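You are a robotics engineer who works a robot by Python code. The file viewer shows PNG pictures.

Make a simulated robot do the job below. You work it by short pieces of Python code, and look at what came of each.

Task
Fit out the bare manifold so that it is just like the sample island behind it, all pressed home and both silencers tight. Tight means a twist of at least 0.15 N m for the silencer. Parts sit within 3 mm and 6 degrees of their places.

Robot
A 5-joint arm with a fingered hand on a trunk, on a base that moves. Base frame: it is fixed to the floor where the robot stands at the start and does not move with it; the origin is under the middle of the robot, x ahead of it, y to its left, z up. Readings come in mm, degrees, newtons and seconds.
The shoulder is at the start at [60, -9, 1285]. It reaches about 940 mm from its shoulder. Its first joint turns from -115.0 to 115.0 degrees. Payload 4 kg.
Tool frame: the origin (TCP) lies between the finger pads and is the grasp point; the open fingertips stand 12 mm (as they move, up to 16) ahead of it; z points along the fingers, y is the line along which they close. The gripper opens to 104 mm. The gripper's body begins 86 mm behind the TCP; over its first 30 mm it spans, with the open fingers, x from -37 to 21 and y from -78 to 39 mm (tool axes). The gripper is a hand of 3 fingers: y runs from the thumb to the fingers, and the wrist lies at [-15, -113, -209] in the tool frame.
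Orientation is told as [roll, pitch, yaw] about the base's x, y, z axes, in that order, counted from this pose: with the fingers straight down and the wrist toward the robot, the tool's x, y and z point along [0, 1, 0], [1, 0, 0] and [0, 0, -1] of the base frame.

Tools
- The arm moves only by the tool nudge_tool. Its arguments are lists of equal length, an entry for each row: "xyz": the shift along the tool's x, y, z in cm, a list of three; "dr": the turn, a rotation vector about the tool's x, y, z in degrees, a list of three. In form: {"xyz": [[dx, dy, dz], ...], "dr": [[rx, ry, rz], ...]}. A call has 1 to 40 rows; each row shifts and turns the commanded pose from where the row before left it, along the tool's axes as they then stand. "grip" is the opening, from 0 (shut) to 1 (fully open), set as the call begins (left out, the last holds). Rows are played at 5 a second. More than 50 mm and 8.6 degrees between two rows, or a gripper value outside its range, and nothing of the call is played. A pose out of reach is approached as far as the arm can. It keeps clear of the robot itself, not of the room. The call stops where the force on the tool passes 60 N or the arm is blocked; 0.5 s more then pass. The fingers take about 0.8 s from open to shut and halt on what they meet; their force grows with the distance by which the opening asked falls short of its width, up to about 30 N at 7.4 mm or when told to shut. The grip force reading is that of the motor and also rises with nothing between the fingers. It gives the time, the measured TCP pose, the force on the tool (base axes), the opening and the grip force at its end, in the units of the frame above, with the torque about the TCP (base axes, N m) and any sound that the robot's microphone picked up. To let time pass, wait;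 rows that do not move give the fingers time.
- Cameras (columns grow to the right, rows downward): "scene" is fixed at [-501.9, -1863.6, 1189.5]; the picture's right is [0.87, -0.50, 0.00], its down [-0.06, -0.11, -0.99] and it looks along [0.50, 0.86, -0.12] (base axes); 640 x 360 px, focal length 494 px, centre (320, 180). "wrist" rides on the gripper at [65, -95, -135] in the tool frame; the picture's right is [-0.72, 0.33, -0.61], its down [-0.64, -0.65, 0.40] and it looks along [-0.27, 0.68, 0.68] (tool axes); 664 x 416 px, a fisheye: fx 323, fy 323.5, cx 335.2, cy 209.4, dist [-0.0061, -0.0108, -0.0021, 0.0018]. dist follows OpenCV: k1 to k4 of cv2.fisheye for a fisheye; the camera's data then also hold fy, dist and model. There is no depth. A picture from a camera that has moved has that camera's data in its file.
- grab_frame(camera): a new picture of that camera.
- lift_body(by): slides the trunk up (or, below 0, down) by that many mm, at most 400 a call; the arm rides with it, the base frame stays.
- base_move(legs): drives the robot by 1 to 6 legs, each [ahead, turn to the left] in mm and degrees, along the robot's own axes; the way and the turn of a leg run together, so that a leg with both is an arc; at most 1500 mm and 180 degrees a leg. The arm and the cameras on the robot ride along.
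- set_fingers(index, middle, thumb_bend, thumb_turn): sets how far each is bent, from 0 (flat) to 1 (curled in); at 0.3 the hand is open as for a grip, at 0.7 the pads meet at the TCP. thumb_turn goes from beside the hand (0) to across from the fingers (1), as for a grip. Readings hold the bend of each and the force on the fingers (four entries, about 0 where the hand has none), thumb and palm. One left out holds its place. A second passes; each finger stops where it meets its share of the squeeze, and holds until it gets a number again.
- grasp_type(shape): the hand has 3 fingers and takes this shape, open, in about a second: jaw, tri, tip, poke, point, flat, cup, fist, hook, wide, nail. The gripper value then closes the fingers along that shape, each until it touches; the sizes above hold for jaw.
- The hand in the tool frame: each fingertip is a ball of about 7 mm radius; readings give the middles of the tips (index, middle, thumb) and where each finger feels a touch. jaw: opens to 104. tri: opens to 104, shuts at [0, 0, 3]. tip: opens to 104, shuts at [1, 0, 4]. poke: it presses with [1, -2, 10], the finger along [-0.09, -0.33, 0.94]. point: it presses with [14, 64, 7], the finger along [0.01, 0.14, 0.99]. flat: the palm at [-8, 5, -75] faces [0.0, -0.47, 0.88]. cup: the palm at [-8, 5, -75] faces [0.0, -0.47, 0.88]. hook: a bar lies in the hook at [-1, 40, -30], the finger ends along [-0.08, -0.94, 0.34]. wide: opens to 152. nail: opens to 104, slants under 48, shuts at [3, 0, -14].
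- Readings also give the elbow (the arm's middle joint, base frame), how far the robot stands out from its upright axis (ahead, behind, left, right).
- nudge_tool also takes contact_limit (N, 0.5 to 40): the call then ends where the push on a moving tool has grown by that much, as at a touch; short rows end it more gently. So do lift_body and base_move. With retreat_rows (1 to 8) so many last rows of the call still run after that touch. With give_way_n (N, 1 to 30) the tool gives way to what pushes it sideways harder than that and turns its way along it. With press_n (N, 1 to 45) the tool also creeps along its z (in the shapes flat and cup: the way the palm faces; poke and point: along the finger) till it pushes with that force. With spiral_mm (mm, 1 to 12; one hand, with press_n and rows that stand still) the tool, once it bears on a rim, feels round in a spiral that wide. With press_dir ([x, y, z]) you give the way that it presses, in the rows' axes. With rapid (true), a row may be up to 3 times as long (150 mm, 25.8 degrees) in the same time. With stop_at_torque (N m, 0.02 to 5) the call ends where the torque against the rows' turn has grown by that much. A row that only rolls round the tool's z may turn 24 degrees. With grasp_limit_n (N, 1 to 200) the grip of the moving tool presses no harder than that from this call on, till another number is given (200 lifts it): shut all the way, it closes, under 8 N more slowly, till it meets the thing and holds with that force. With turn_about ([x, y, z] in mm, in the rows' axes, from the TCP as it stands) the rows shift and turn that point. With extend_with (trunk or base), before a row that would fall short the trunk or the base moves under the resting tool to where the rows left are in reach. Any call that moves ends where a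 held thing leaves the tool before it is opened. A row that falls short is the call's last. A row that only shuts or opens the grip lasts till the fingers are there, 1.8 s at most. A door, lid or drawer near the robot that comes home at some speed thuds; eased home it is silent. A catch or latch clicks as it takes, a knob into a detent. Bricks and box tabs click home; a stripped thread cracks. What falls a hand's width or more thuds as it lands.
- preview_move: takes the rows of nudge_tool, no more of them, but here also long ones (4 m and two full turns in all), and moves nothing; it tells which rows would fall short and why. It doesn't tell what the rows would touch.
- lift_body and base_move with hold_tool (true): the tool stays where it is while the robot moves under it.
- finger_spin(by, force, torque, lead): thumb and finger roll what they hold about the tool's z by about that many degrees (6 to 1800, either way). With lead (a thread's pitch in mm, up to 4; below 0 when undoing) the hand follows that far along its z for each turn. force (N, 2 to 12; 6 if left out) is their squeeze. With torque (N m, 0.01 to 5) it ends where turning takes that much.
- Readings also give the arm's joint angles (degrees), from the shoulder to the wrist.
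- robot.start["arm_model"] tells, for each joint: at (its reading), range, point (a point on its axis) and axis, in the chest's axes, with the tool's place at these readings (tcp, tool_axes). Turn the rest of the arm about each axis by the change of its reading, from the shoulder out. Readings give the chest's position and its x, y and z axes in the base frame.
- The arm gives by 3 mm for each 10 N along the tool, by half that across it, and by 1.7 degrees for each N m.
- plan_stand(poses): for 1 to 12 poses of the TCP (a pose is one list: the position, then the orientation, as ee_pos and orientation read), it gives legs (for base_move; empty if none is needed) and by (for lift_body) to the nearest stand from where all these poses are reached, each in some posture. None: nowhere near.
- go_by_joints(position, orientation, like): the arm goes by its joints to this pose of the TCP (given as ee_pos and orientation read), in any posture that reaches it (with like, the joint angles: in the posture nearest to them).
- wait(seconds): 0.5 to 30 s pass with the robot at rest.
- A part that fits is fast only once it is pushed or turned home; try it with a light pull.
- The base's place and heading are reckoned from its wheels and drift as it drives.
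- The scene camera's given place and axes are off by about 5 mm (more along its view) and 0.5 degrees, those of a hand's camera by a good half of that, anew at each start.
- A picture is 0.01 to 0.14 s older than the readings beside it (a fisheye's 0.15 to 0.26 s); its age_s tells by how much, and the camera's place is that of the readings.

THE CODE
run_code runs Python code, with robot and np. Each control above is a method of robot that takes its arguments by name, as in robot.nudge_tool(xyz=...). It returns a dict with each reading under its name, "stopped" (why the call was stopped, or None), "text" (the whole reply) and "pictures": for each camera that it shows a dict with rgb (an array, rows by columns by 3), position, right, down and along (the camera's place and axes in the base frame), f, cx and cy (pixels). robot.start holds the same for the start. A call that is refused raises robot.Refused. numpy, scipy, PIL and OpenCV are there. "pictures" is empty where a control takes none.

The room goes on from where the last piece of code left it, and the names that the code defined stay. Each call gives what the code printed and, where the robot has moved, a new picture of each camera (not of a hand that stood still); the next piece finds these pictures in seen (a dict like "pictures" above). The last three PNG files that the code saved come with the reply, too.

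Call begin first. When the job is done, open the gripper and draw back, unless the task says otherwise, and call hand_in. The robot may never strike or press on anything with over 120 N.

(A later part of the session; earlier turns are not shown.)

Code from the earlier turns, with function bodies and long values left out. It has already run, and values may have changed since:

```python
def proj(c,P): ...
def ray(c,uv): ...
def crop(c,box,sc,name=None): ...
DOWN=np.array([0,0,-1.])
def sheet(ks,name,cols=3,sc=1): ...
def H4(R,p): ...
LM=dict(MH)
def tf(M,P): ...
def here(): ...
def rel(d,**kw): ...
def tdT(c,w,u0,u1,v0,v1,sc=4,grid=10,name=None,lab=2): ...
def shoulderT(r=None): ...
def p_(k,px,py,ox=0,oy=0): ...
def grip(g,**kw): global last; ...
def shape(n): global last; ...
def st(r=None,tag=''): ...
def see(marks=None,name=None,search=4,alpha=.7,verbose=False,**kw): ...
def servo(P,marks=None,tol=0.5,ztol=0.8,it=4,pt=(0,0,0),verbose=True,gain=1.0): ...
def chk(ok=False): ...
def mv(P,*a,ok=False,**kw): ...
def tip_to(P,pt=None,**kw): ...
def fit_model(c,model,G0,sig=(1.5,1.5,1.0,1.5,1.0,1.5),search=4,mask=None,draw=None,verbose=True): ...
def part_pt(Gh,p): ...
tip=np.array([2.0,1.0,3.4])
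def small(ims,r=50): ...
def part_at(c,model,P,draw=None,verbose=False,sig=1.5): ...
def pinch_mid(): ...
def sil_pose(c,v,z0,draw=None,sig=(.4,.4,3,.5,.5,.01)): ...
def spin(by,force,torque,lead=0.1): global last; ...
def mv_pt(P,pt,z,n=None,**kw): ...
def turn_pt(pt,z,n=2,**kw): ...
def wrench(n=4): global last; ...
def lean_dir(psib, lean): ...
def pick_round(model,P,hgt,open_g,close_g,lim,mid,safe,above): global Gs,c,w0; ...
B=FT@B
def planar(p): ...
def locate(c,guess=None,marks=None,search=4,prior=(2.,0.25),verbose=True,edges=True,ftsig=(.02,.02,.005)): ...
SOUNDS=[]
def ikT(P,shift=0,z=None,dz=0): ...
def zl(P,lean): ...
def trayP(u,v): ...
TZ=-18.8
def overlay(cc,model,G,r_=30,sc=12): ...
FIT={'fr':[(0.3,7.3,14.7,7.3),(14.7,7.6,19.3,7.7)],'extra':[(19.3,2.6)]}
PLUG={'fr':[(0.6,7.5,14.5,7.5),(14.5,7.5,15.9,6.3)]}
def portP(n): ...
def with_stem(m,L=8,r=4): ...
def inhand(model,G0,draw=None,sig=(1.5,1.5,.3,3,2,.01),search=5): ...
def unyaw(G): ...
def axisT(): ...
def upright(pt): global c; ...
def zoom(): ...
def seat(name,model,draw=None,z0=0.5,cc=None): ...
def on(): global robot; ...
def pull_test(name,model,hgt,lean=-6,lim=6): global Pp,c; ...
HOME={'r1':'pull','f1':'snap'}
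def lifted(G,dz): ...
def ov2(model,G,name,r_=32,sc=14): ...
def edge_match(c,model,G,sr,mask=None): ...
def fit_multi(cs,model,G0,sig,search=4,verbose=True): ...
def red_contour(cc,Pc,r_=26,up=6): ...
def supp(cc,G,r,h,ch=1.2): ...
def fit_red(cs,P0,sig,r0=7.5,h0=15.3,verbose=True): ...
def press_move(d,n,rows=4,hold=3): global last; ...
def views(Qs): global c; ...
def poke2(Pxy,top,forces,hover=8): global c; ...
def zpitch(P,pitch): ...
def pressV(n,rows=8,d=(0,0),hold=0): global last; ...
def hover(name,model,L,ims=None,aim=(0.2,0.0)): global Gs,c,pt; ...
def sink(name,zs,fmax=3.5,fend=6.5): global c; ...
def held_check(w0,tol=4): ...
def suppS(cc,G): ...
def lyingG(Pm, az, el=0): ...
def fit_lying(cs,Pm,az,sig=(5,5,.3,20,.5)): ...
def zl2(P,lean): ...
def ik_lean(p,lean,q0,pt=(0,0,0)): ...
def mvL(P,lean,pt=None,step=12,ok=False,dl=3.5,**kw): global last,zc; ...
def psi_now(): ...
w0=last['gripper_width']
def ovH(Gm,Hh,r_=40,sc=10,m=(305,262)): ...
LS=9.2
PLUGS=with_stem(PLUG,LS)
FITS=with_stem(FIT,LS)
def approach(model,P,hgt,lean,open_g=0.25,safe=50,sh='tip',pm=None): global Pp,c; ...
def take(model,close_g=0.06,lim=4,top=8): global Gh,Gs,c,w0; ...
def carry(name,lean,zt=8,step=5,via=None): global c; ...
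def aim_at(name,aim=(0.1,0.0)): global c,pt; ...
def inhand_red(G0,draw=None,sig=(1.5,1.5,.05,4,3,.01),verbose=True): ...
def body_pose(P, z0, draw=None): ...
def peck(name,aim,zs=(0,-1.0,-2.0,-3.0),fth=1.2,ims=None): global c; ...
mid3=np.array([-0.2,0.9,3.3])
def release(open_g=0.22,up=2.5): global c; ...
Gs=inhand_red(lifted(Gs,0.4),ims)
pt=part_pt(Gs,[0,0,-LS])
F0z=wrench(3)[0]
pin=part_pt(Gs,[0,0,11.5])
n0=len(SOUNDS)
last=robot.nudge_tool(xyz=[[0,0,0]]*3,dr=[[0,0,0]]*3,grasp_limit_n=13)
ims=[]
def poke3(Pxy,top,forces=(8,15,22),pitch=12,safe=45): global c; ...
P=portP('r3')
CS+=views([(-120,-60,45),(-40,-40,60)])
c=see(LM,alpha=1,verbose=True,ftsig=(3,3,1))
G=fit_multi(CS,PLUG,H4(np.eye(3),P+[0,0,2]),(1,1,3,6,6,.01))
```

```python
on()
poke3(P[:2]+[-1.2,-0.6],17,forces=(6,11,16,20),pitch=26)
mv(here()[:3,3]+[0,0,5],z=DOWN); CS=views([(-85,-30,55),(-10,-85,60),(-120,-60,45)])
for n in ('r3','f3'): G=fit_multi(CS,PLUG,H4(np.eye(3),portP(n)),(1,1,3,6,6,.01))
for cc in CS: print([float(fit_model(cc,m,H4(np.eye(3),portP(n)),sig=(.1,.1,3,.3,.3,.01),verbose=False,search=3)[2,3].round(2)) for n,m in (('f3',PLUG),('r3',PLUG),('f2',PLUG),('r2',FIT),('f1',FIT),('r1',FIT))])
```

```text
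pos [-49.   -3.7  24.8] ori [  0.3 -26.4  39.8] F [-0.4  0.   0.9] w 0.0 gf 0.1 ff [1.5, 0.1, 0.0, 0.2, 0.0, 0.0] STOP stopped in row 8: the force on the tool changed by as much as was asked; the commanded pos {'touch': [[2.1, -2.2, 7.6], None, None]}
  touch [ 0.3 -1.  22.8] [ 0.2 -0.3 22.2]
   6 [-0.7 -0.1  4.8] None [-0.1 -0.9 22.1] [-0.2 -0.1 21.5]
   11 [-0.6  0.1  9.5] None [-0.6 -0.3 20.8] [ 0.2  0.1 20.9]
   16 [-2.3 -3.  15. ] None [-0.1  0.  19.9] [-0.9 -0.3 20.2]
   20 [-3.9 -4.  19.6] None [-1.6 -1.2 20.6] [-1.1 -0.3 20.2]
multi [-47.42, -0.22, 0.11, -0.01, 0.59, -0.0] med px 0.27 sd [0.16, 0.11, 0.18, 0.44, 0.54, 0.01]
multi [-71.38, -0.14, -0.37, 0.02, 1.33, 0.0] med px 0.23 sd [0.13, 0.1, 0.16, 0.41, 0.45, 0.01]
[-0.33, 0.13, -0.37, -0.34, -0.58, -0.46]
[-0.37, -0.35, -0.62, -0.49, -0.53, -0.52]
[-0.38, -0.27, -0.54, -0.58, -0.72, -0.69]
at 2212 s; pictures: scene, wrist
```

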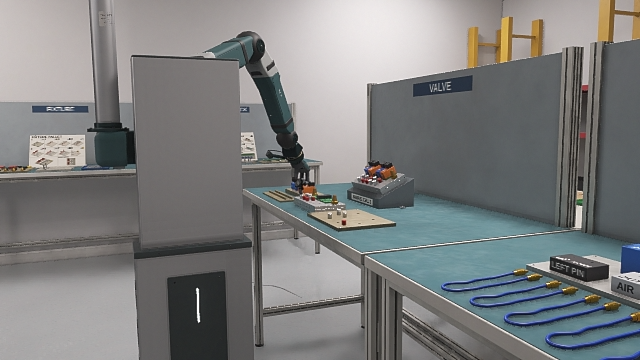

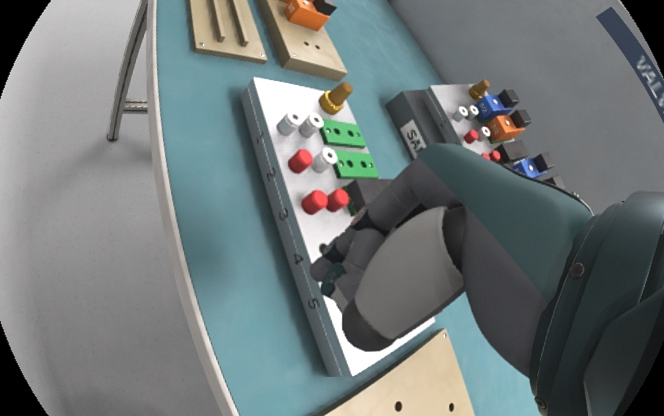

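```python
on()
rel([20,0,25],step=10); shape('tri'); grip(0.25)
last=robot.base_move(legs=[[-85,0]]); st(); chk(); c=see(LM,search=9,alpha=1,verbose=True); print(shoulderT())
def fit_in(name,lean,via,zt=14):
    global Gs,c
    carry(name,lean,zt=zt,via=via); ims=[None]
    Gs=inhand(FITS,lifted(Gs,0.4),draw=ims,search=4); print('axis',np.degrees(axisT()[:2]).round(1),'pinch',part_pt(Gs,[0,0,13]).round(1),psi_now()); return ims[1]
im=approach(FIT,trayP(-40,-260),13.3,0,open_g=0.25,safe=52,sh='tri',pm=mid3); take(FIT,close_g=0.02,lim=8,top=9); st()
im2=fit_in('f4',0,[(-60,-130)],zt=16); sheet([im,im2],'a.png',2)
```

```text
pos [ -95.2 -142.1   69.2] ori [-0.3 -0.2 39.5] F [-0.3  1.3  0.4] w 26.5 gf 0.1 ff [0.0, 0.0, 0.0, 0.0, 0.1, 0.1]  
loc n 4 edges ['mF', 'mR', 'gB', 'gF', 'tL', 'tF'] med 0.03 pos [ -95.02 -143.43   69.74] ori [-0.4  -0.1  39.46] corr [ 0.39  0.13 -0.66 -0.22 -0.05 -0.07  0.    0.    0.  ] sd [0.28 0.2  0.3 ]
(array([-583.27932992, -560.38884126,  394.20810992]), array([-3.85771649e-02,  9.99212116e-01,  1.00000000e-04]))
part [ -35.13 -241.44  -18.8 ] nominal [ -34.8  -241.52  -18.8 ]
part [ -35.22 -241.46  -18.8 ]
fit [-35.22, -241.38, -18.8, 0.0, -0.0, -0.0] n 104 / 109 med px 0.26 sd [0.07, 0.06, 0.01, 0.01, 0.01, 0.01]
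mid-part [ 0.26  0.02 13.7 ] [29.  -0.2  0.3]
in hand before [  0.6   -0.04 -17.     0.24   0.25   0.  ]
 pos [ -36.1 -241.8   -1.8] ori [-0.1 -0.3 29. ] F [-0.  -0.1 -0.1] w 9.2 gf 5.9 ff [2.1, 1.5, 0.0, 0.1, 3.6, 0.0]  {'touch': [[3.9, 6.7, 4.1], [-4.7, 6.7, 2.6], [-1.2, -6.5, 3.1]]}
 pos [ -34.2 -241.5   35.6] ori [-0.1  0.  28.9] F [0.  0.  0.5] w 7.7 gf 5.2 ff [2.3, 2.4, 0.0, 0.1, 4.3, 0.0]  {'touch': [[4.2, 5.9, 3.9], [-5.1, 6.9, 3.1], [-1.0, -5.6, 2.9]]}
fit [1.64, -1.14, -16.55, 0.06, 0.96, 0.0] n 65 / 120 med px 0.17 sd [0.19, 0.11, 0.05, 0.4, 0.67, 0.01]
axis [0.7 0.5] pinch [-1.2  1.9  3.6] [44.2  0.   0.1]
at 2241 s; pictures: scene, wrist, a.png
```

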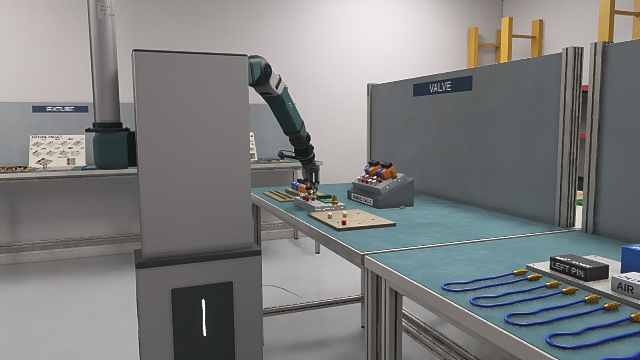

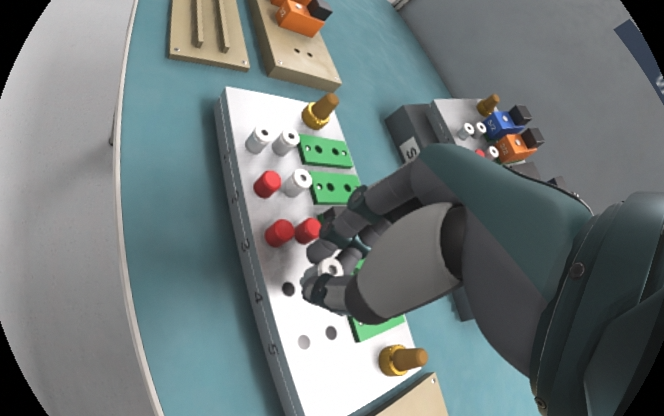

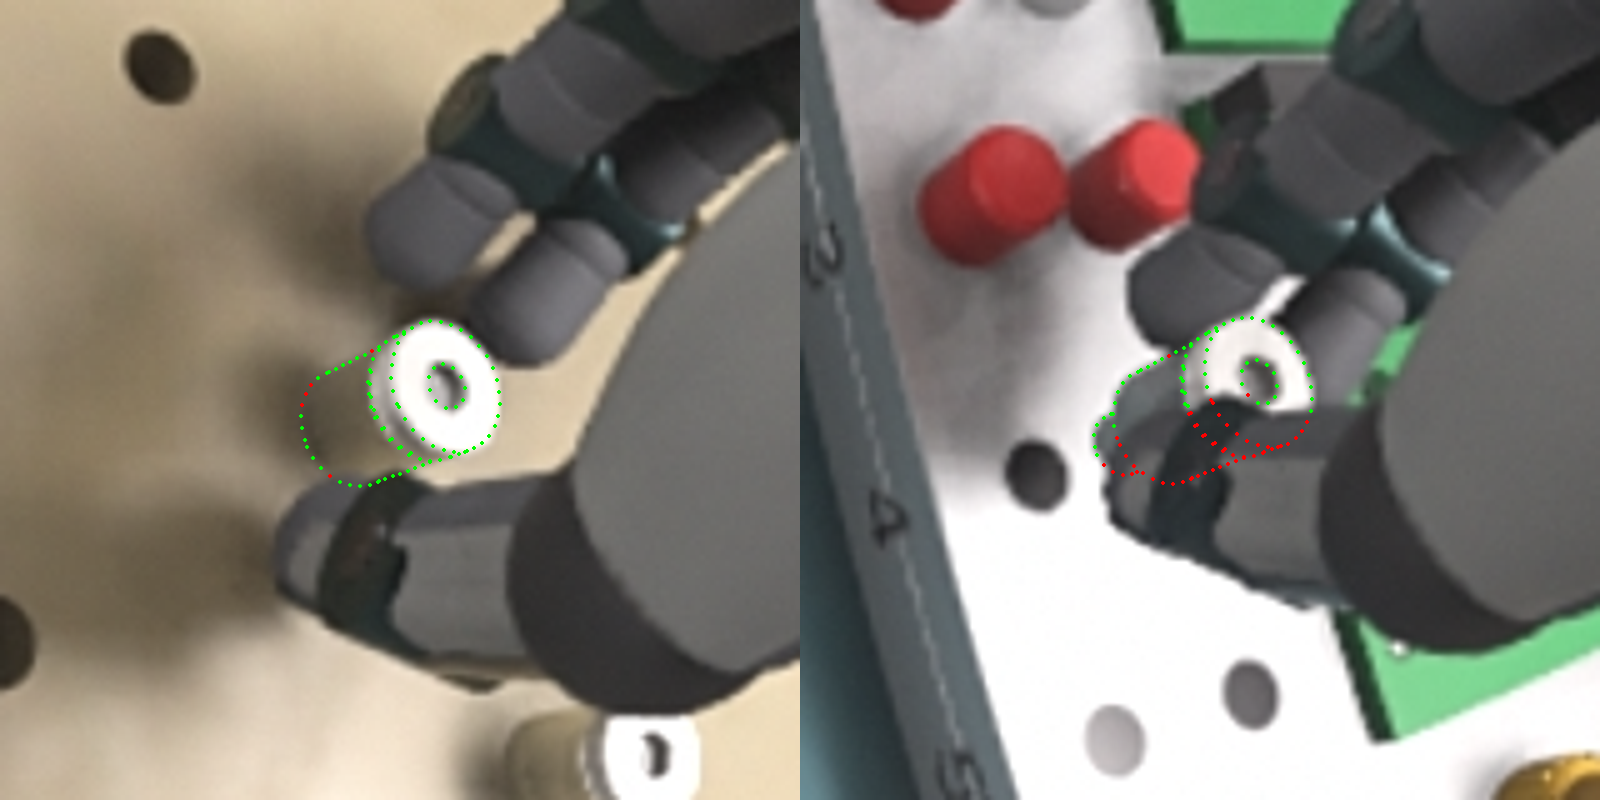

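```python
on()
ZS=[0.3,-1.5,-3.5,-5.5,-7.5,-9,-10,-11,-11.5,-12,-12.5,-13]
aim_at('f4',(0.2,0.0)); ims=[zoom()]; r=sink('f4',ZS,fmax=3.5,fend=7); print(r); st(); ims.append(zoom())
if r=='snap': HOME['f4']=r; release(0.2,1.5); print('base z',seat('f4',FIT))
sheet(ims,'a.png',2)
```

```text
tip [0.22 0.38 2.75] psi [44.3  0.1  0. ] axis [0.8 0.5]
  tip [0.52, 0.38, 0.29] F [-0.2 -0.1  0. ] w 7.9 None
  tip [-0.3, 0.67, -1.13] F [-0.2 -0.2 -0.2] w 7.9 None
  tip [-0.02, 0.18, -3.8] F [0.1 0.3 0.3] w 7.9 None
  tip [0.25, 0.32, -5.01] F [ 0.1  0.  -0. ] w 7.9 None
  tip [0.29, -0.35, -7.8] F [ 0.5  0.1 -0. ] w 9.5 None
  tip [-0.19, 0.06, -9.69] F [ 0.1 -0.   0.3] w 9.6 None
  tip [-0.19, 0.09, -9.71] F [-0.1 -0.1 -0.1] w 9.6 None
  tip [-0.1, 0.11, -10.78] F [-0.3  0.   0.3] w 9.6 None
  tip [-0.14, 0.13, -11.24] F [-0.6 -0.4  1.7] w 9.5 None
   HEARD (2261.1, 'nudge_tool', 'snap')
  tip [-0.28, 0.1, -11.22] F [-0.8 -0.2  2.7] w 9.0 None
snap
 pos [-73.3 -37.3  14.4] ori [ 0.2 -0.2 44.3] F [-1.2  0.1  2.8] w 9.0 gf 7.9 ff [3.6, 3.7, 0.0, 0.1, 6.8, 0.1]  {'touch': [[5.0, 5.3, 4.2], [-6.2, 7.0, 2.4], [-1.5, -5.8, 1.8]]}
 pos [-72.1 -38.5  14.5] ori [ 0.3  0.  44.2] F [-0.7  0.4  0.5] w 21.1 gf 0.0 ff [0.1, 0.0, 0.1, 0.1, 0.0, 0.0]  
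base z -0.74
at 2267 s; pictures: scene, wrist, a.png
```

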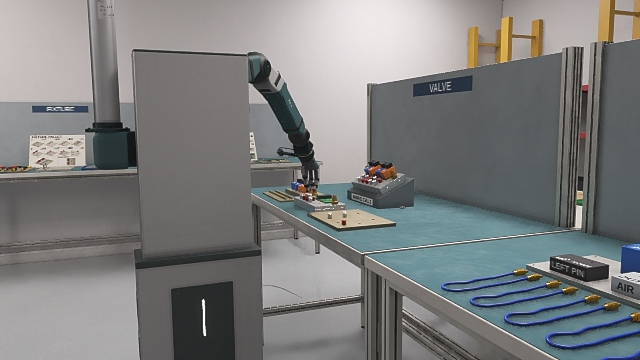

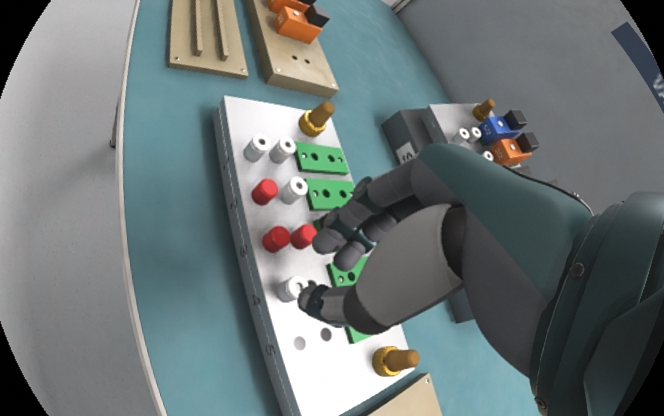

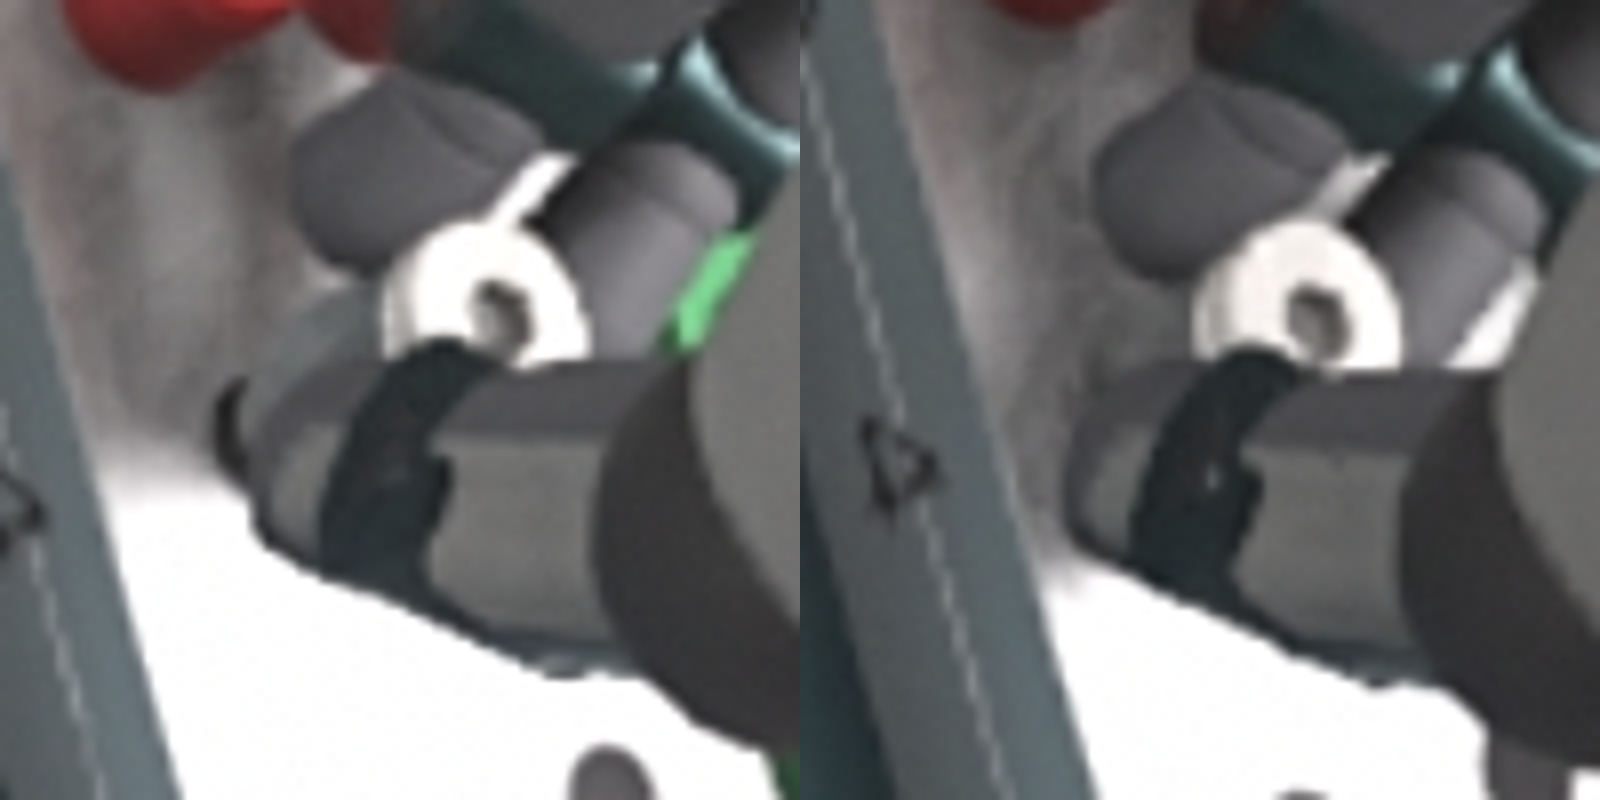

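```python
on()
im=approach(FIT,trayP(-40,-310),14.3,-8,open_g=0.25,safe=52,sh='tri',pm=mid3); take(FIT,close_g=0.02,lim=8,top=9); st()
im2=fit_in('r4',-8,[(-45,-130)],zt=16); sheet([im,im2],'a.png',2)
```

```text
part [ -34.54 -291.72  -18.8 ] nominal [ -34.11 -291.51  -18.8 ]
part [ -34.32 -292.01  -18.8 ]
fit [-34.31, -292.07, -18.8, 0.0, -0.0, 0.0] n 110 / 110 med px 0.27 sd [0.08, 0.06, 0.01, 0.01, 0.01, 0.01]
mid-part [ 0.29  0.42 14.75] [36.2 -8.   0.2]
in hand before [  0.37   1.68 -17.93   7.97   0.18   0.  ]
 pos [ -34.9 -291.8   -0.8] ori [-8.  -0.3 36.2] F [-0.1  0.1 -0. ] w 9.4 gf 5.0 ff [2.4, 1.1, 0.1, 0.0, 2.7, 0.1]  {'touch': [[4.9, 5.6, 3.9], [-5.3, 7.0, 2.8], [0.1, -6.6, 1.6]]}
 pos [ -36.9 -291.1   36.7] ori [-7.9 -0.3 36.2] F [-1.4  0.3 -0.1] w 8.3 gf 5.4 ff [3.2, 2.2, 0.0, 0.0, 4.5, 0.1]  {'touch': [[4.9, 6.6, 3.9], [-5.0, 6.8, 2.1], [0.5, -6.8, 1.9]]}
fit [1.33, 0.49, -17.57, 5.68, 3.53, 0.23] n 73 / 123 med px 0.21 sd [0.17, 0.13, 0.05, 0.42, 0.59, 0.01]
axis [-0.2  4.1] pinch [-0.8  2.1  4.7] [54.3 -8.3  0.3]
at 2294 s; pictures: scene, wrist, a.png
```

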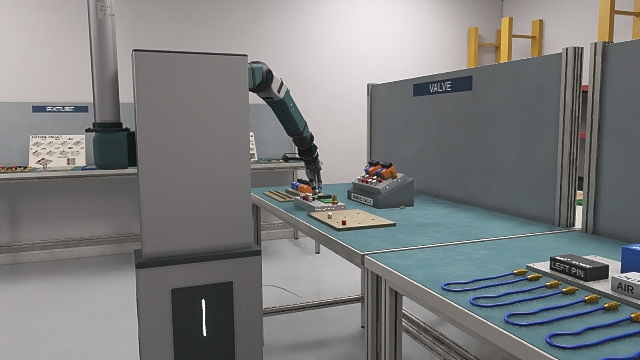

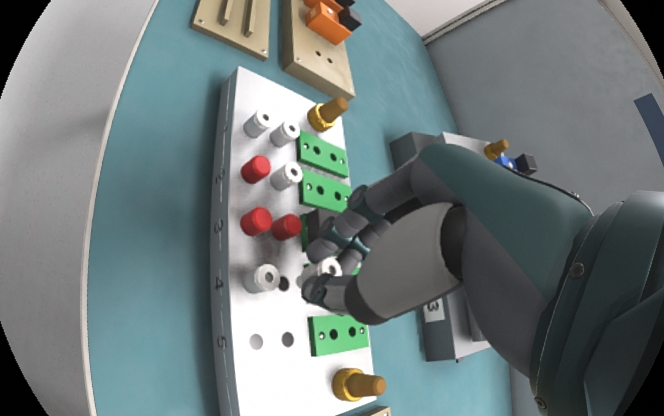

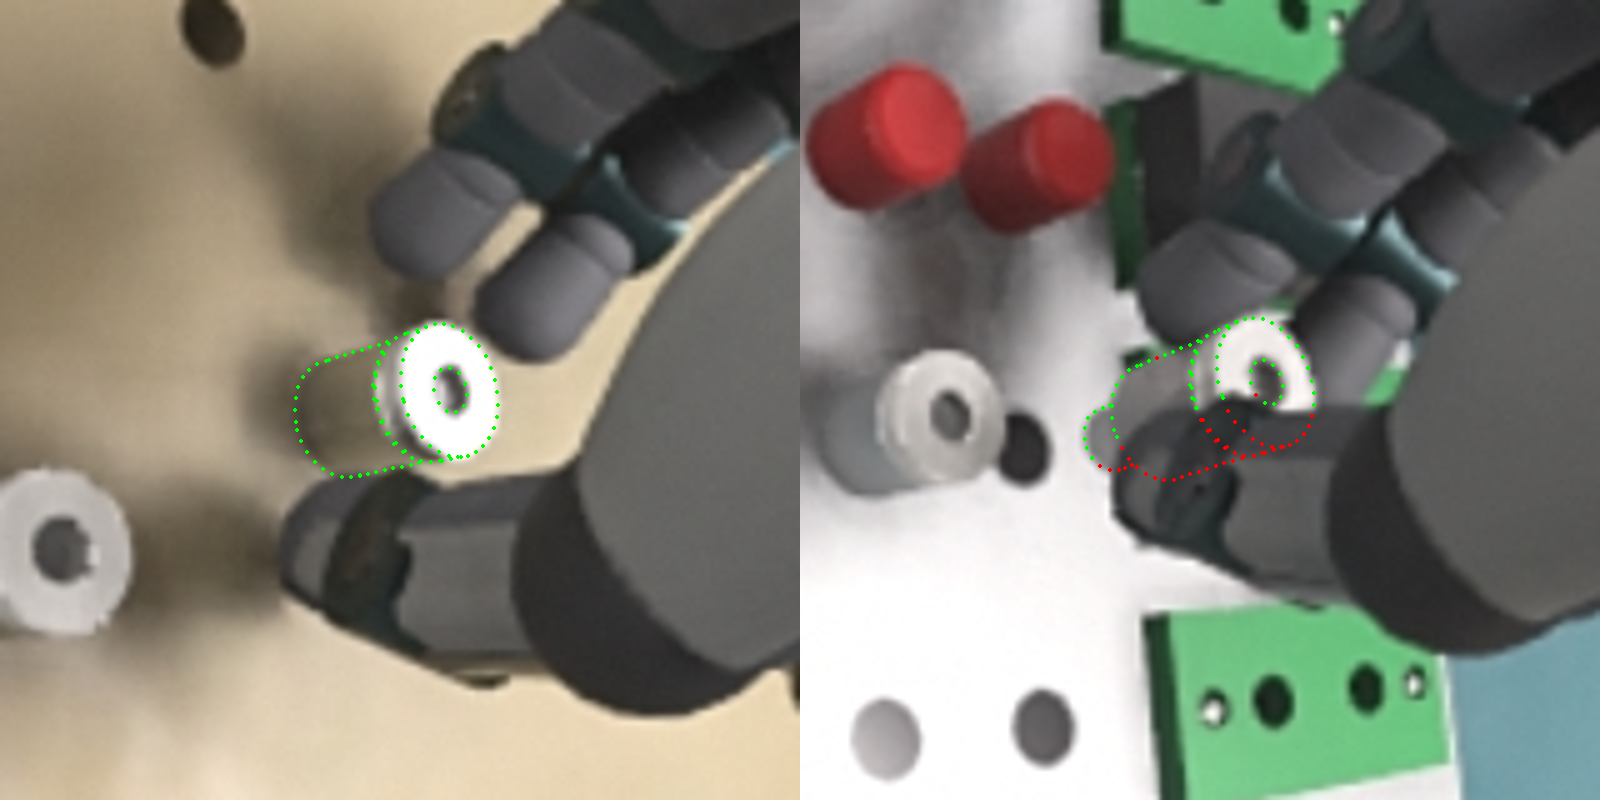

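```python
on()
pt=part_pt(Gs,[0,0,-LS]); upright(pt); print(psi_now())
aim_at('r4',(0.2,0.0)); ims=[zoom()]; r=sink('r4',ZS,fmax=3.5,fend=6); print(r); st(); ims.append(zoom())
if r=='snap': HOME['r4']=r; release(0.19,1.5); print('base z',seat('r4',FIT))
sheet(ims,'a.png',2)
```

```text
tilt 4.1 -> [ 0.  -0.1]
[50.2 -5.6  3.5]
  tip [ 0.22 -0.04  2.89] psi [50.4 -5.6  3.6] axis [-0.  -0.1]
  tip [0.33, -0.03, 0.62] F [ 0.1  0.4 -0.1] w 8.2 None
  tip [0.74, 0.94, -1.97] F [ 0.6  0.3 -0.1] w 7.4 None
  tip [0.05, 0.46, -2.81] F [0.9 0.6 1. ] w 7.5 None
  tip [0.1, 0.59, -4.9] F [ 0.4  1.2 -0.2] w 8.4 None
  tip [0.12, 0.95, -7.89] F [ 0.5  0.5 -0.2] w 6.6 None
  tip [-0.17, 0.78, -8.76] F [ 0.4  0.7 -0.2] w 6.5 None
  tip [-0.16, 0.78, -8.73] F [ 0.8  0.6 -0.4] w 6.5 None
  tip [-0.33, 0.87, -11.18] F [1.2 0.6 0.1] w 6.5 None
  tip [-0.48, 0.99, -11.24] F [ 0.1  0.5 -0.1] w 7.0 None
  tip [-0.61, 0.67, -12.2] F [1.1 0.4 1.6] w 8.5 None
   HEARD (2316.8, 'nudge_tool', 'snap')
  tip [-0.15, 0.73, -12.63] F [ 1.5 -0.1  2.2] w 9.2 None
snap
 pos [-50.1 -37.3  14. ] ori [-5.4 -3.7 50.3] F [ 1.1 -0.8  2.2] w 9.2 gf 7.6 ff [3.6, 4.8, 0.0, 0.0, 5.9, 0.0]  {'touch': [[5.7, 4.6, 3.9], [-7.2, 7.0, 1.2], [-1.2, -5.7, 1.0]]}
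 pos [-50.4 -38.   15.1] ori [-5.4 -3.7 50.3] F [ 0.4 -1.5  0.2] w 18.0 gf 0.1 ff [0.0, 2.7, 0.0, 0.1, 0.0, 0.0]  {'touch': [None, [-5.1, 35.3, -1.8], None]}
base z -0.75
at 2323 s; pictures: scene, wrist, a.png
```

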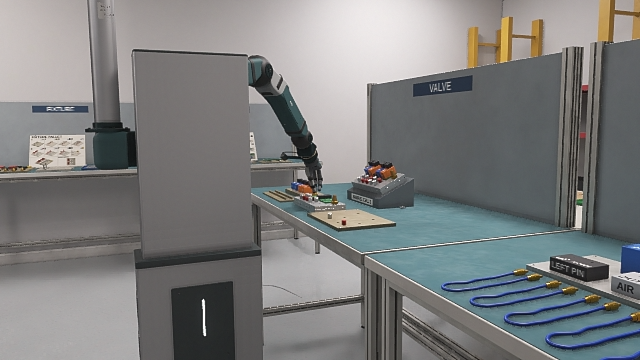

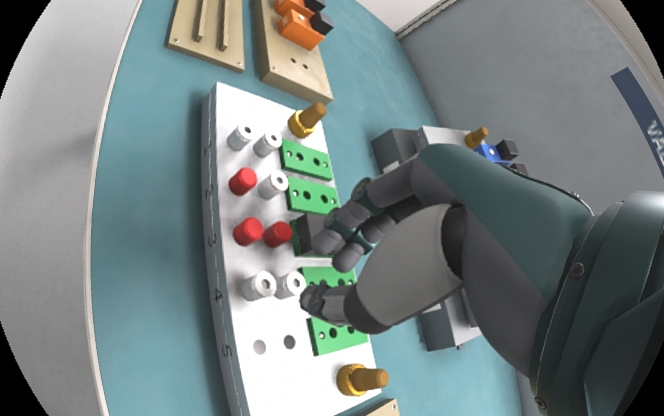

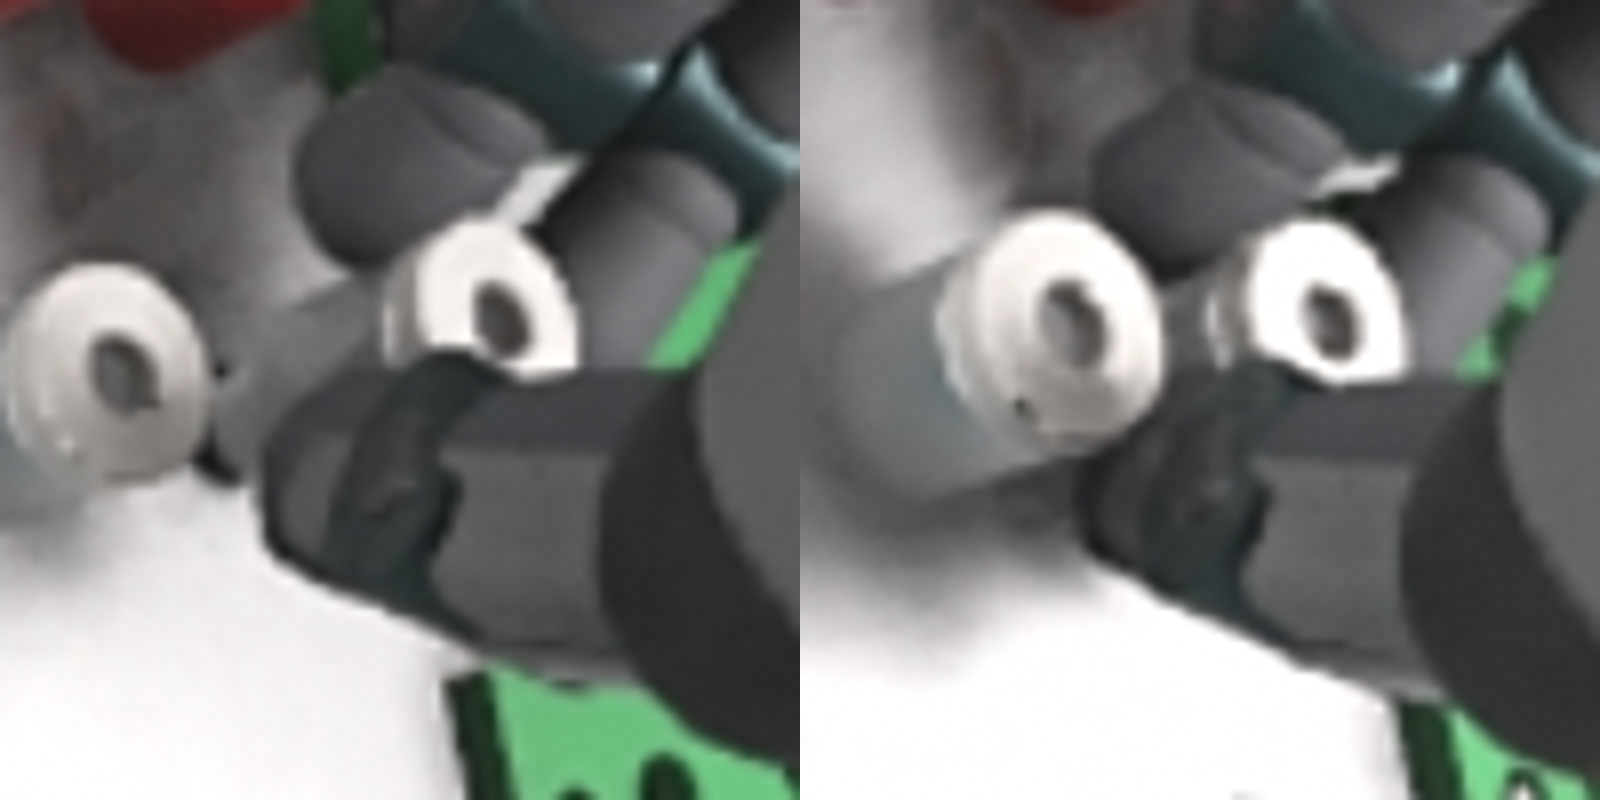

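```python
on()
im=approach(FIT,trayP(-95,-310),13.3,0,open_g=0.25,safe=52,sh='tri',pm=mid3); take(FIT,close_g=0.02,lim=8,top=9); st()
im2=fit_in('f5',0,[(-75,-140)],zt=16)
if np.degrees(np.arccos(axisT()[2]))<3:
    aim_at('f5',(0.2,0.0)); r=sink('f5',ZS,fmax=3.5,fend=7); print(r); st()
    if r=='snap': HOME['f5']=r; release(0.2,1.5); print('base z',seat('f5',FIT))
sheet([im,im2],'a.png',2)
```

```text
part [ -89.57 -292.49  -18.8 ] nominal [ -89.11 -292.26  -18.8 ]
part [ -89.67 -292.64  -18.8 ]
fit [-89.7, -292.72, -18.8, 0.0, 0.0, -0.0] n 106 / 109 med px 0.25 sd [0.07, 0.06, 0.01, 0.01, 0.01, 0.01]
mid-part [ 0.13 -0.13 13.88] [27.3 -0.2 -0.1]
in hand before [  0.88   0.02 -17.18   0.16  -0.12   0.  ]
 pos [ -90.6 -293.2   -1.5] ori [-0.2  0.  27.3] F [-0.2 -0.1  0.1] w 7.9 gf 6.3 ff [2.8, 2.8, 0.1, 0.0, 4.9, 0.0]  {'touch': [[5.6, 5.7, 4.1], [-6.4, 6.3, 3.1], [0.4, -6.9, 2.1]]}
 pos [ -90.6 -293.8   36. ] ori [-0.1  0.  27.2] F [-0.9  0.1 -0.4] w 8.3 gf 8.4 ff [4.3, 4.3, 0.0, 0.0, 6.9, 0.1]  {'touch': [[4.8, 5.6, 4.1], [-7.1, 6.0, 3.1], [-1.3, -7.4, 2.4]]}
fit [0.76, -1.61, -16.75, 0.42, 1.53, 0.0] n 62 / 120 med px 0.2 sd [0.22, 0.12, 0.05, 0.41, 0.75, 0.01]
axis [1.5 0.7] pinch [-1.7  1.1  3.8] [42.3  0.  -0. ]
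  tip [-0.09 -0.53  1.71] psi [42.6 -0.2 -0.1] axis [1.3 0.9]
  tip [0.45, 0.45, 0.44] F [-0.1 -0.1  0.3] w 6.8 None
  tip [0.89, -0.04, -1.84] F [-0.2  0.1  0. ] w 6.8 None
  tip [0.14, 0.23, -3.48] F [-0.1 -0.2  0.5] w 6.8 None
  tip [0.59, 0.07, -5.39] F [ 0.1 -0.4  0.4] w 6.9 None
  tip [0.8, -0.02, -7.77] F [ 0.1 -0.   0.1] w 6.9 None
  tip [0.84, -0.13, -8.97] F [ 0.  -0.4  0.3] w 6.9 None
  tip [0.96, 0.03, -9.0] F [-0.   0.1  0. ] w 7.6 None
  tip [1.01, -0.01, -10.21] F [-0.4 -0.1  0.6] w 7.9 None
  tip [0.62, 0.93, -11.01] F [ 0.2 -1.2  0.9] w 8.0 None
   HEARD (2373.2, 'wait', 'snap')
  tip [0.8, 0.2, -11.04] F [-0.2 -1.6  2.5] w 6.5 None
snap
 pos [-71.8 -72.9  15. ] ori [-0.2  0.1 42.7] F [ 0.3 -1.9  2.9] w 6.5 gf 8.2 ff [3.7, 4.8, 0.1, 0.0, 6.8, 0.0]  {'touch': [[4.0, 4.4, 3.6], [-6.2, 4.9, 4.5], [-1.2, -7.4, 3.6]], 'heard': 'snap'}
 pos [-72.6 -72.6  15.4] ori [-0.2  0.1 42.7] F [ 0.2 -0.7  0.3] w 21.0 gf 0.0 ff [0.0, 0.1, 0.0, 0.0, 0.0, 0.0]  
base z -0.55
at 2379 s; pictures: scene, wrist, a.png
```

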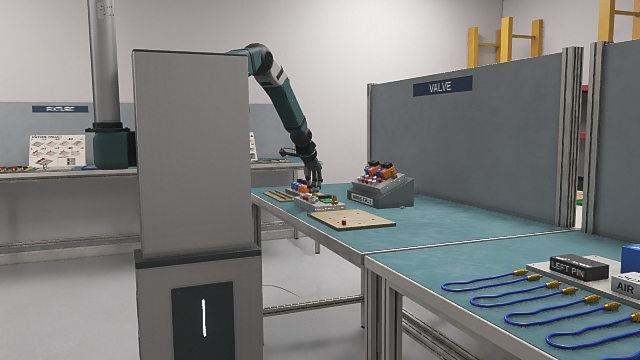

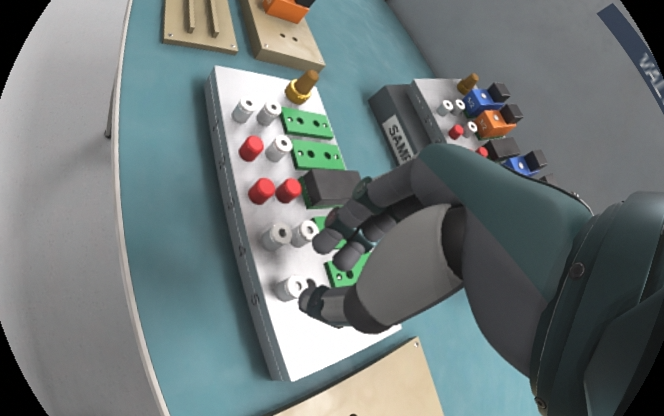

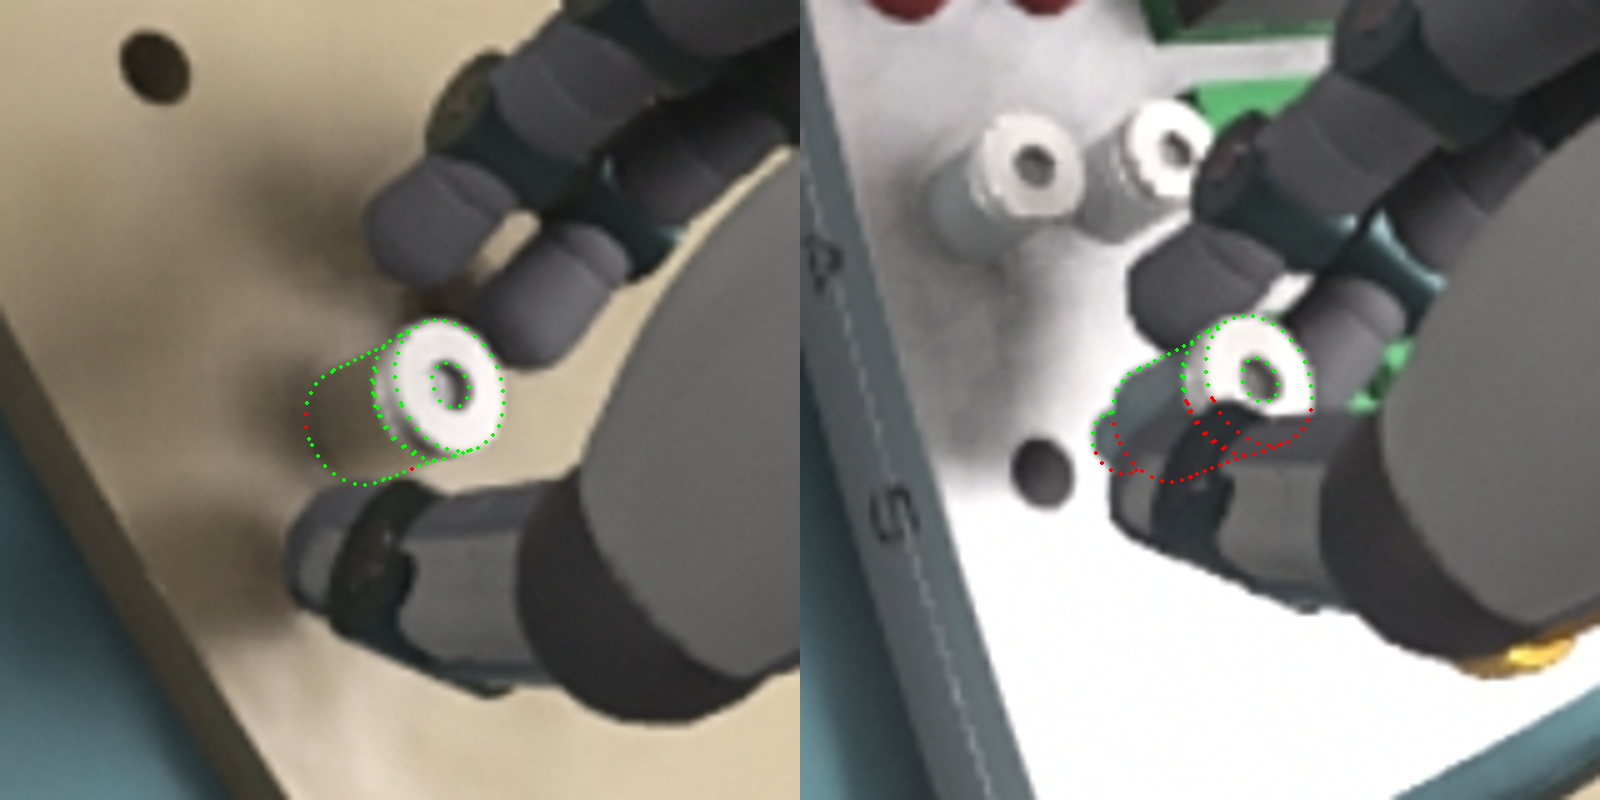

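```python
on()
im=approach(PLUG,trayP(-95,-430)+[-0.3,-0.3,0],12,-12,safe=50); take(PLUG,lim=4,top=-12)
p_=part_pt(Gs,[0,0,-LS]); mvL([-25,-380,-12],-12,pt=p_,step=5); held_check(w0); mvL([-20,-215,-10],-12,pt=p_,step=5); held_check(w0); mvL([-40,-195,14],-12,pt=p_,step=4); held_check(w0)
mvL([-50,-90,17],-12,pt=p_,step=5); held_check(w0); c=see(LM,alpha=1)
ims=[im]; Gs=inhand_red(lifted(Gs,0.4),ims); print('axis',np.degrees(axisT()[:2]).round(1),'pinch',part_pt(Gs,[0,0,11.5]).round(1),psi_now()); sheet(ims,'a.png',2); st()
```

```text
part [ -87.78 -412.89  -18.8 ] nominal [ -87.76 -412.55  -18.8 ]
part [ -87.84 -412.96  -18.8 ]
fit [-88.0, -412.89, -18.8, 0.0, 0.0, -0.0] n 108 / 114 med px 0.22 sd [0.08, 0.06, 0.01, 0.01, 0.01, 0.01]
mid-part [-0.04 -0.67 11.26] [ 31.8 -12.    0.2]
in hand before [  0.55   2.78 -14.4   12.02   0.2    0.  ]
 pos [ -88.9 -412.7   -4.1] ori [-12.   -0.2  31.8] F [0.2 0.1 0.1] w 10.1 gf 4.0 ff [4.5, 0.0, 0.1, 0.0, 4.5, 0.0]  {'touch': [[0.6, 6.9, 3.9], None, [-0.8, -7.9, 3.4]]}
 pos [ -41.3 -194.3   38.5] ori [-11.9  -0.1  49.2] F [ 0.  -0.8 -0.5] w 6.3 gf 4.2 ff [0.0, 0.0, 0.0, 0.1, 0.0, 0.0] STOP stopped in row 10: the held thing left the tool; the commanded pose is now the measured on 
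Traceback (most recent call last):
  File "code190", line 3, in <module>
    p_=part_pt(Gs,[0,0,-LS]); mvL([-25,-380,-12],-12,pt=p_,step=5); held_check(w0); mvL([-20,-215,-10],-12,pt=p_,step=5); held_check(w0); mvL([-40,-195,14],-12,pt=p_,step=4); held_check(w0)
                                                                                                                                          ~~~^^^^^^^^^^^^^^^^^^^^^^^^^^^^^^^^
  File "code155", line 16, in mvL
    chk(ok); return last
    ~~~^^^^
  File "code36", line 4, in chk
    if last['stopped'] and not ok: raise Halt(last['stopped'])
                                   ^^^^^^^^^^^^^^^^^^^^^^^^^^^
Halt: stopped in row 10: the held thing left the tool; the commanded pose is now the measured one
at 2413 s; pictures: scene, wrist
```

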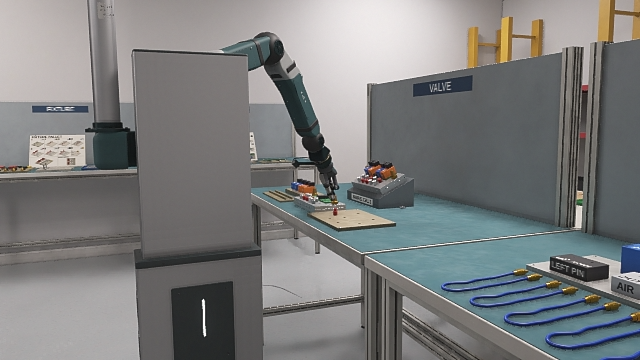

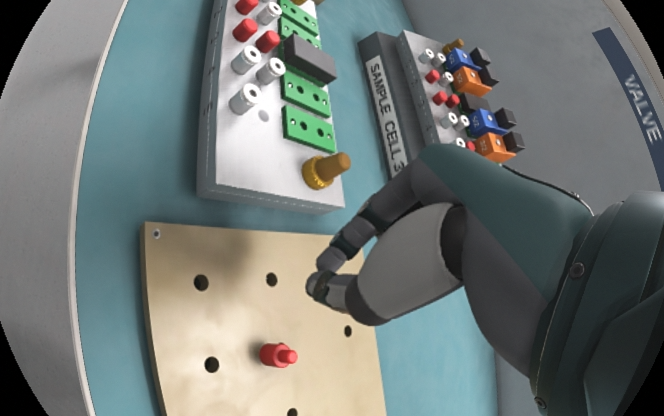

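```python
on()
last=robot.wait(seconds=1); c=see(LM,alpha=1,verbose=True); zc=c['T'][:3,2].copy(); CS=[c['cT']]
d=ray(c['cT'],[288,356]); Q=c['cT']['position']+d*((-18.4+24-c['cT']['position'][2])/d[2]); print(Q)
shape('poke'); mvL([Q[0]-5,Q[1]-45,45],0,pt=tip,step=15); c=see(LM,alpha=1,verbose=True); CS.append(c['cT'])
Gi=H4(np.diag([1.,-1,-1]),[Q[0],Q[1],-18.4+15.8]); G=fit_multi(CS,PLUGS,Gi,(3,3,1,1,1,.01),search=5); Q=G[:3,3]
sheet([overlay(cc,PLUGS,G,r_=35,sc=9) for cc in CS],'a.png',2)
```

```text
loc n 1 edges ['mB', 'mF', 'mR', 'tL', 'tF', 'tB'] med 0.04 pos [ -40.91 -194.53   38.44] ori [-11.99  -0.13  49.13] corr [ 0.73  0.21  0.62 -0.03 -0.09 -0.03 -0.   -0.    0.  ] sd [0.1  0.14 0.31]
[ -49.77331346 -242.39711729    5.6       ]
loc n 1 edges ['mB', 'mF', 'mR', 'tL', 'tF', 'tB', 'tR'] med 0.03 pos [ -53.66 -290.34   47.02] ori [-1.100e-01 -2.000e-02  2.575e+01] corr [-0.51  0.28  0.18 -0.18  0.11  0.01  0.    0.    0.  ] sd [0.12 0.26 0.19]
multi [-49.71, -243.44, -1.53, -179.67, 0.0, 1.86] med px 0.33 sd [0.17, 0.05, 0.25, 0.32, 0.43, 0.01]
at 2419 s; pictures: scene, wrist, a.png
```

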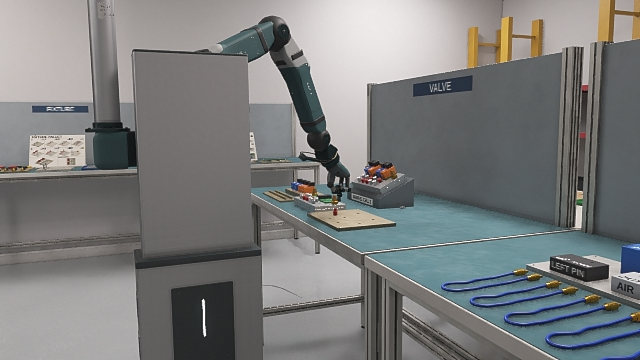

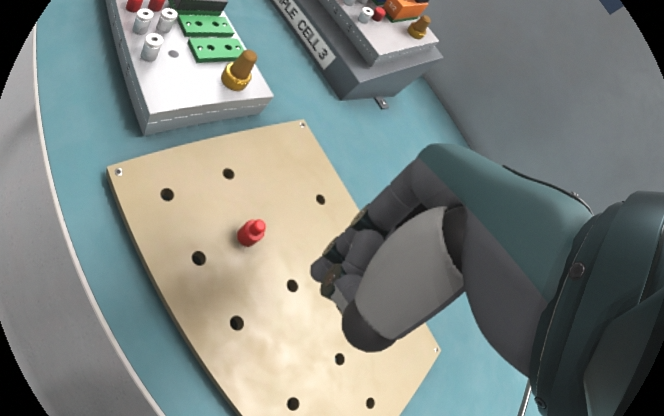

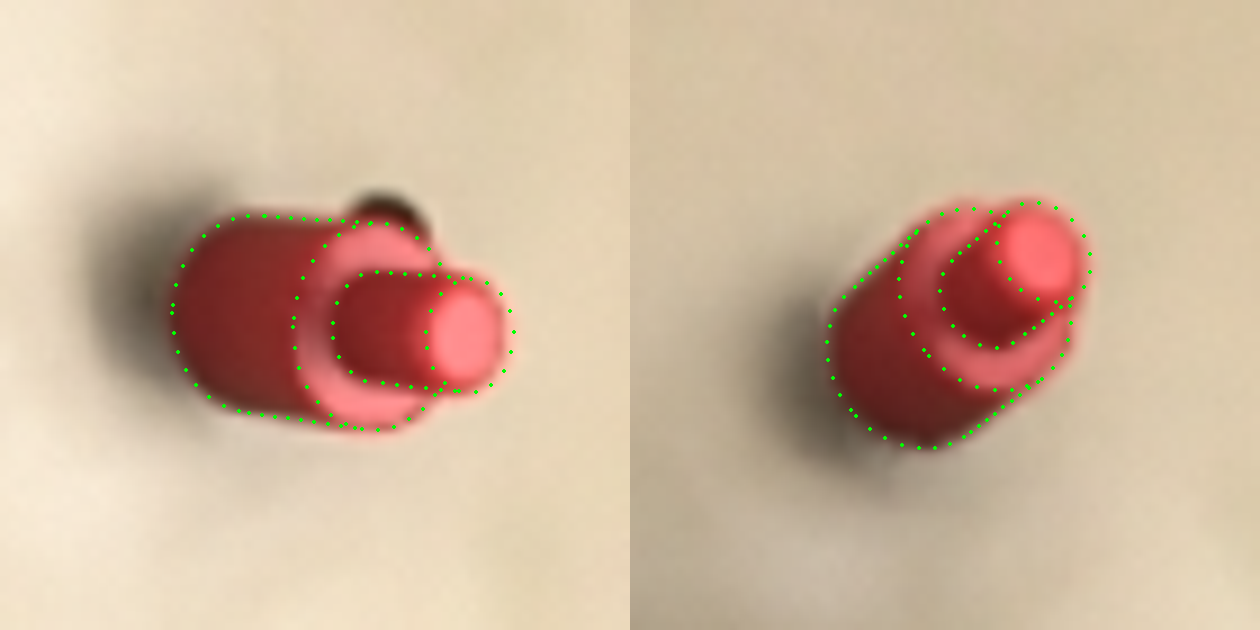

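```python
on()
d=np.array([np.cos(np.radians(102)),np.sin(np.radians(102)),0]); tb=np.array([1.9,0.3,3.1]); S=np.array([Q[0],Q[1],6.5])-d*15
tip_to(S+[0,0,12],pt=tb,step=10); c=servo(S,LM,pt=tb,tol=.45,ztol=.8,gain=.7,verbose=False); print((tf(c['T'],tb)-S).round(2)); ims=[crop(c,(240,200,400,360),4)]
rel(d*10,step=1); c=see(LM); ims.append(crop(c,(240,200,400,360),4))
rel(d*9,step=0.7); c=see(LM); ims.append(crop(c,(240,200,400,360),4))
rel([0,0,25],step=5); last=robot.wait(seconds=1); c=see(LM); ims.append(crop(c,(240,200,400,360),4)); sheet(ims,'a.png',2); tdT(c,TZ+7.8,-110,20,-290,-160,sc=5,name='b.png');
```

```text
[-0.43 -0.57  0.62]
at 2434 s; pictures: scene, wrist, a.png, b.png
```

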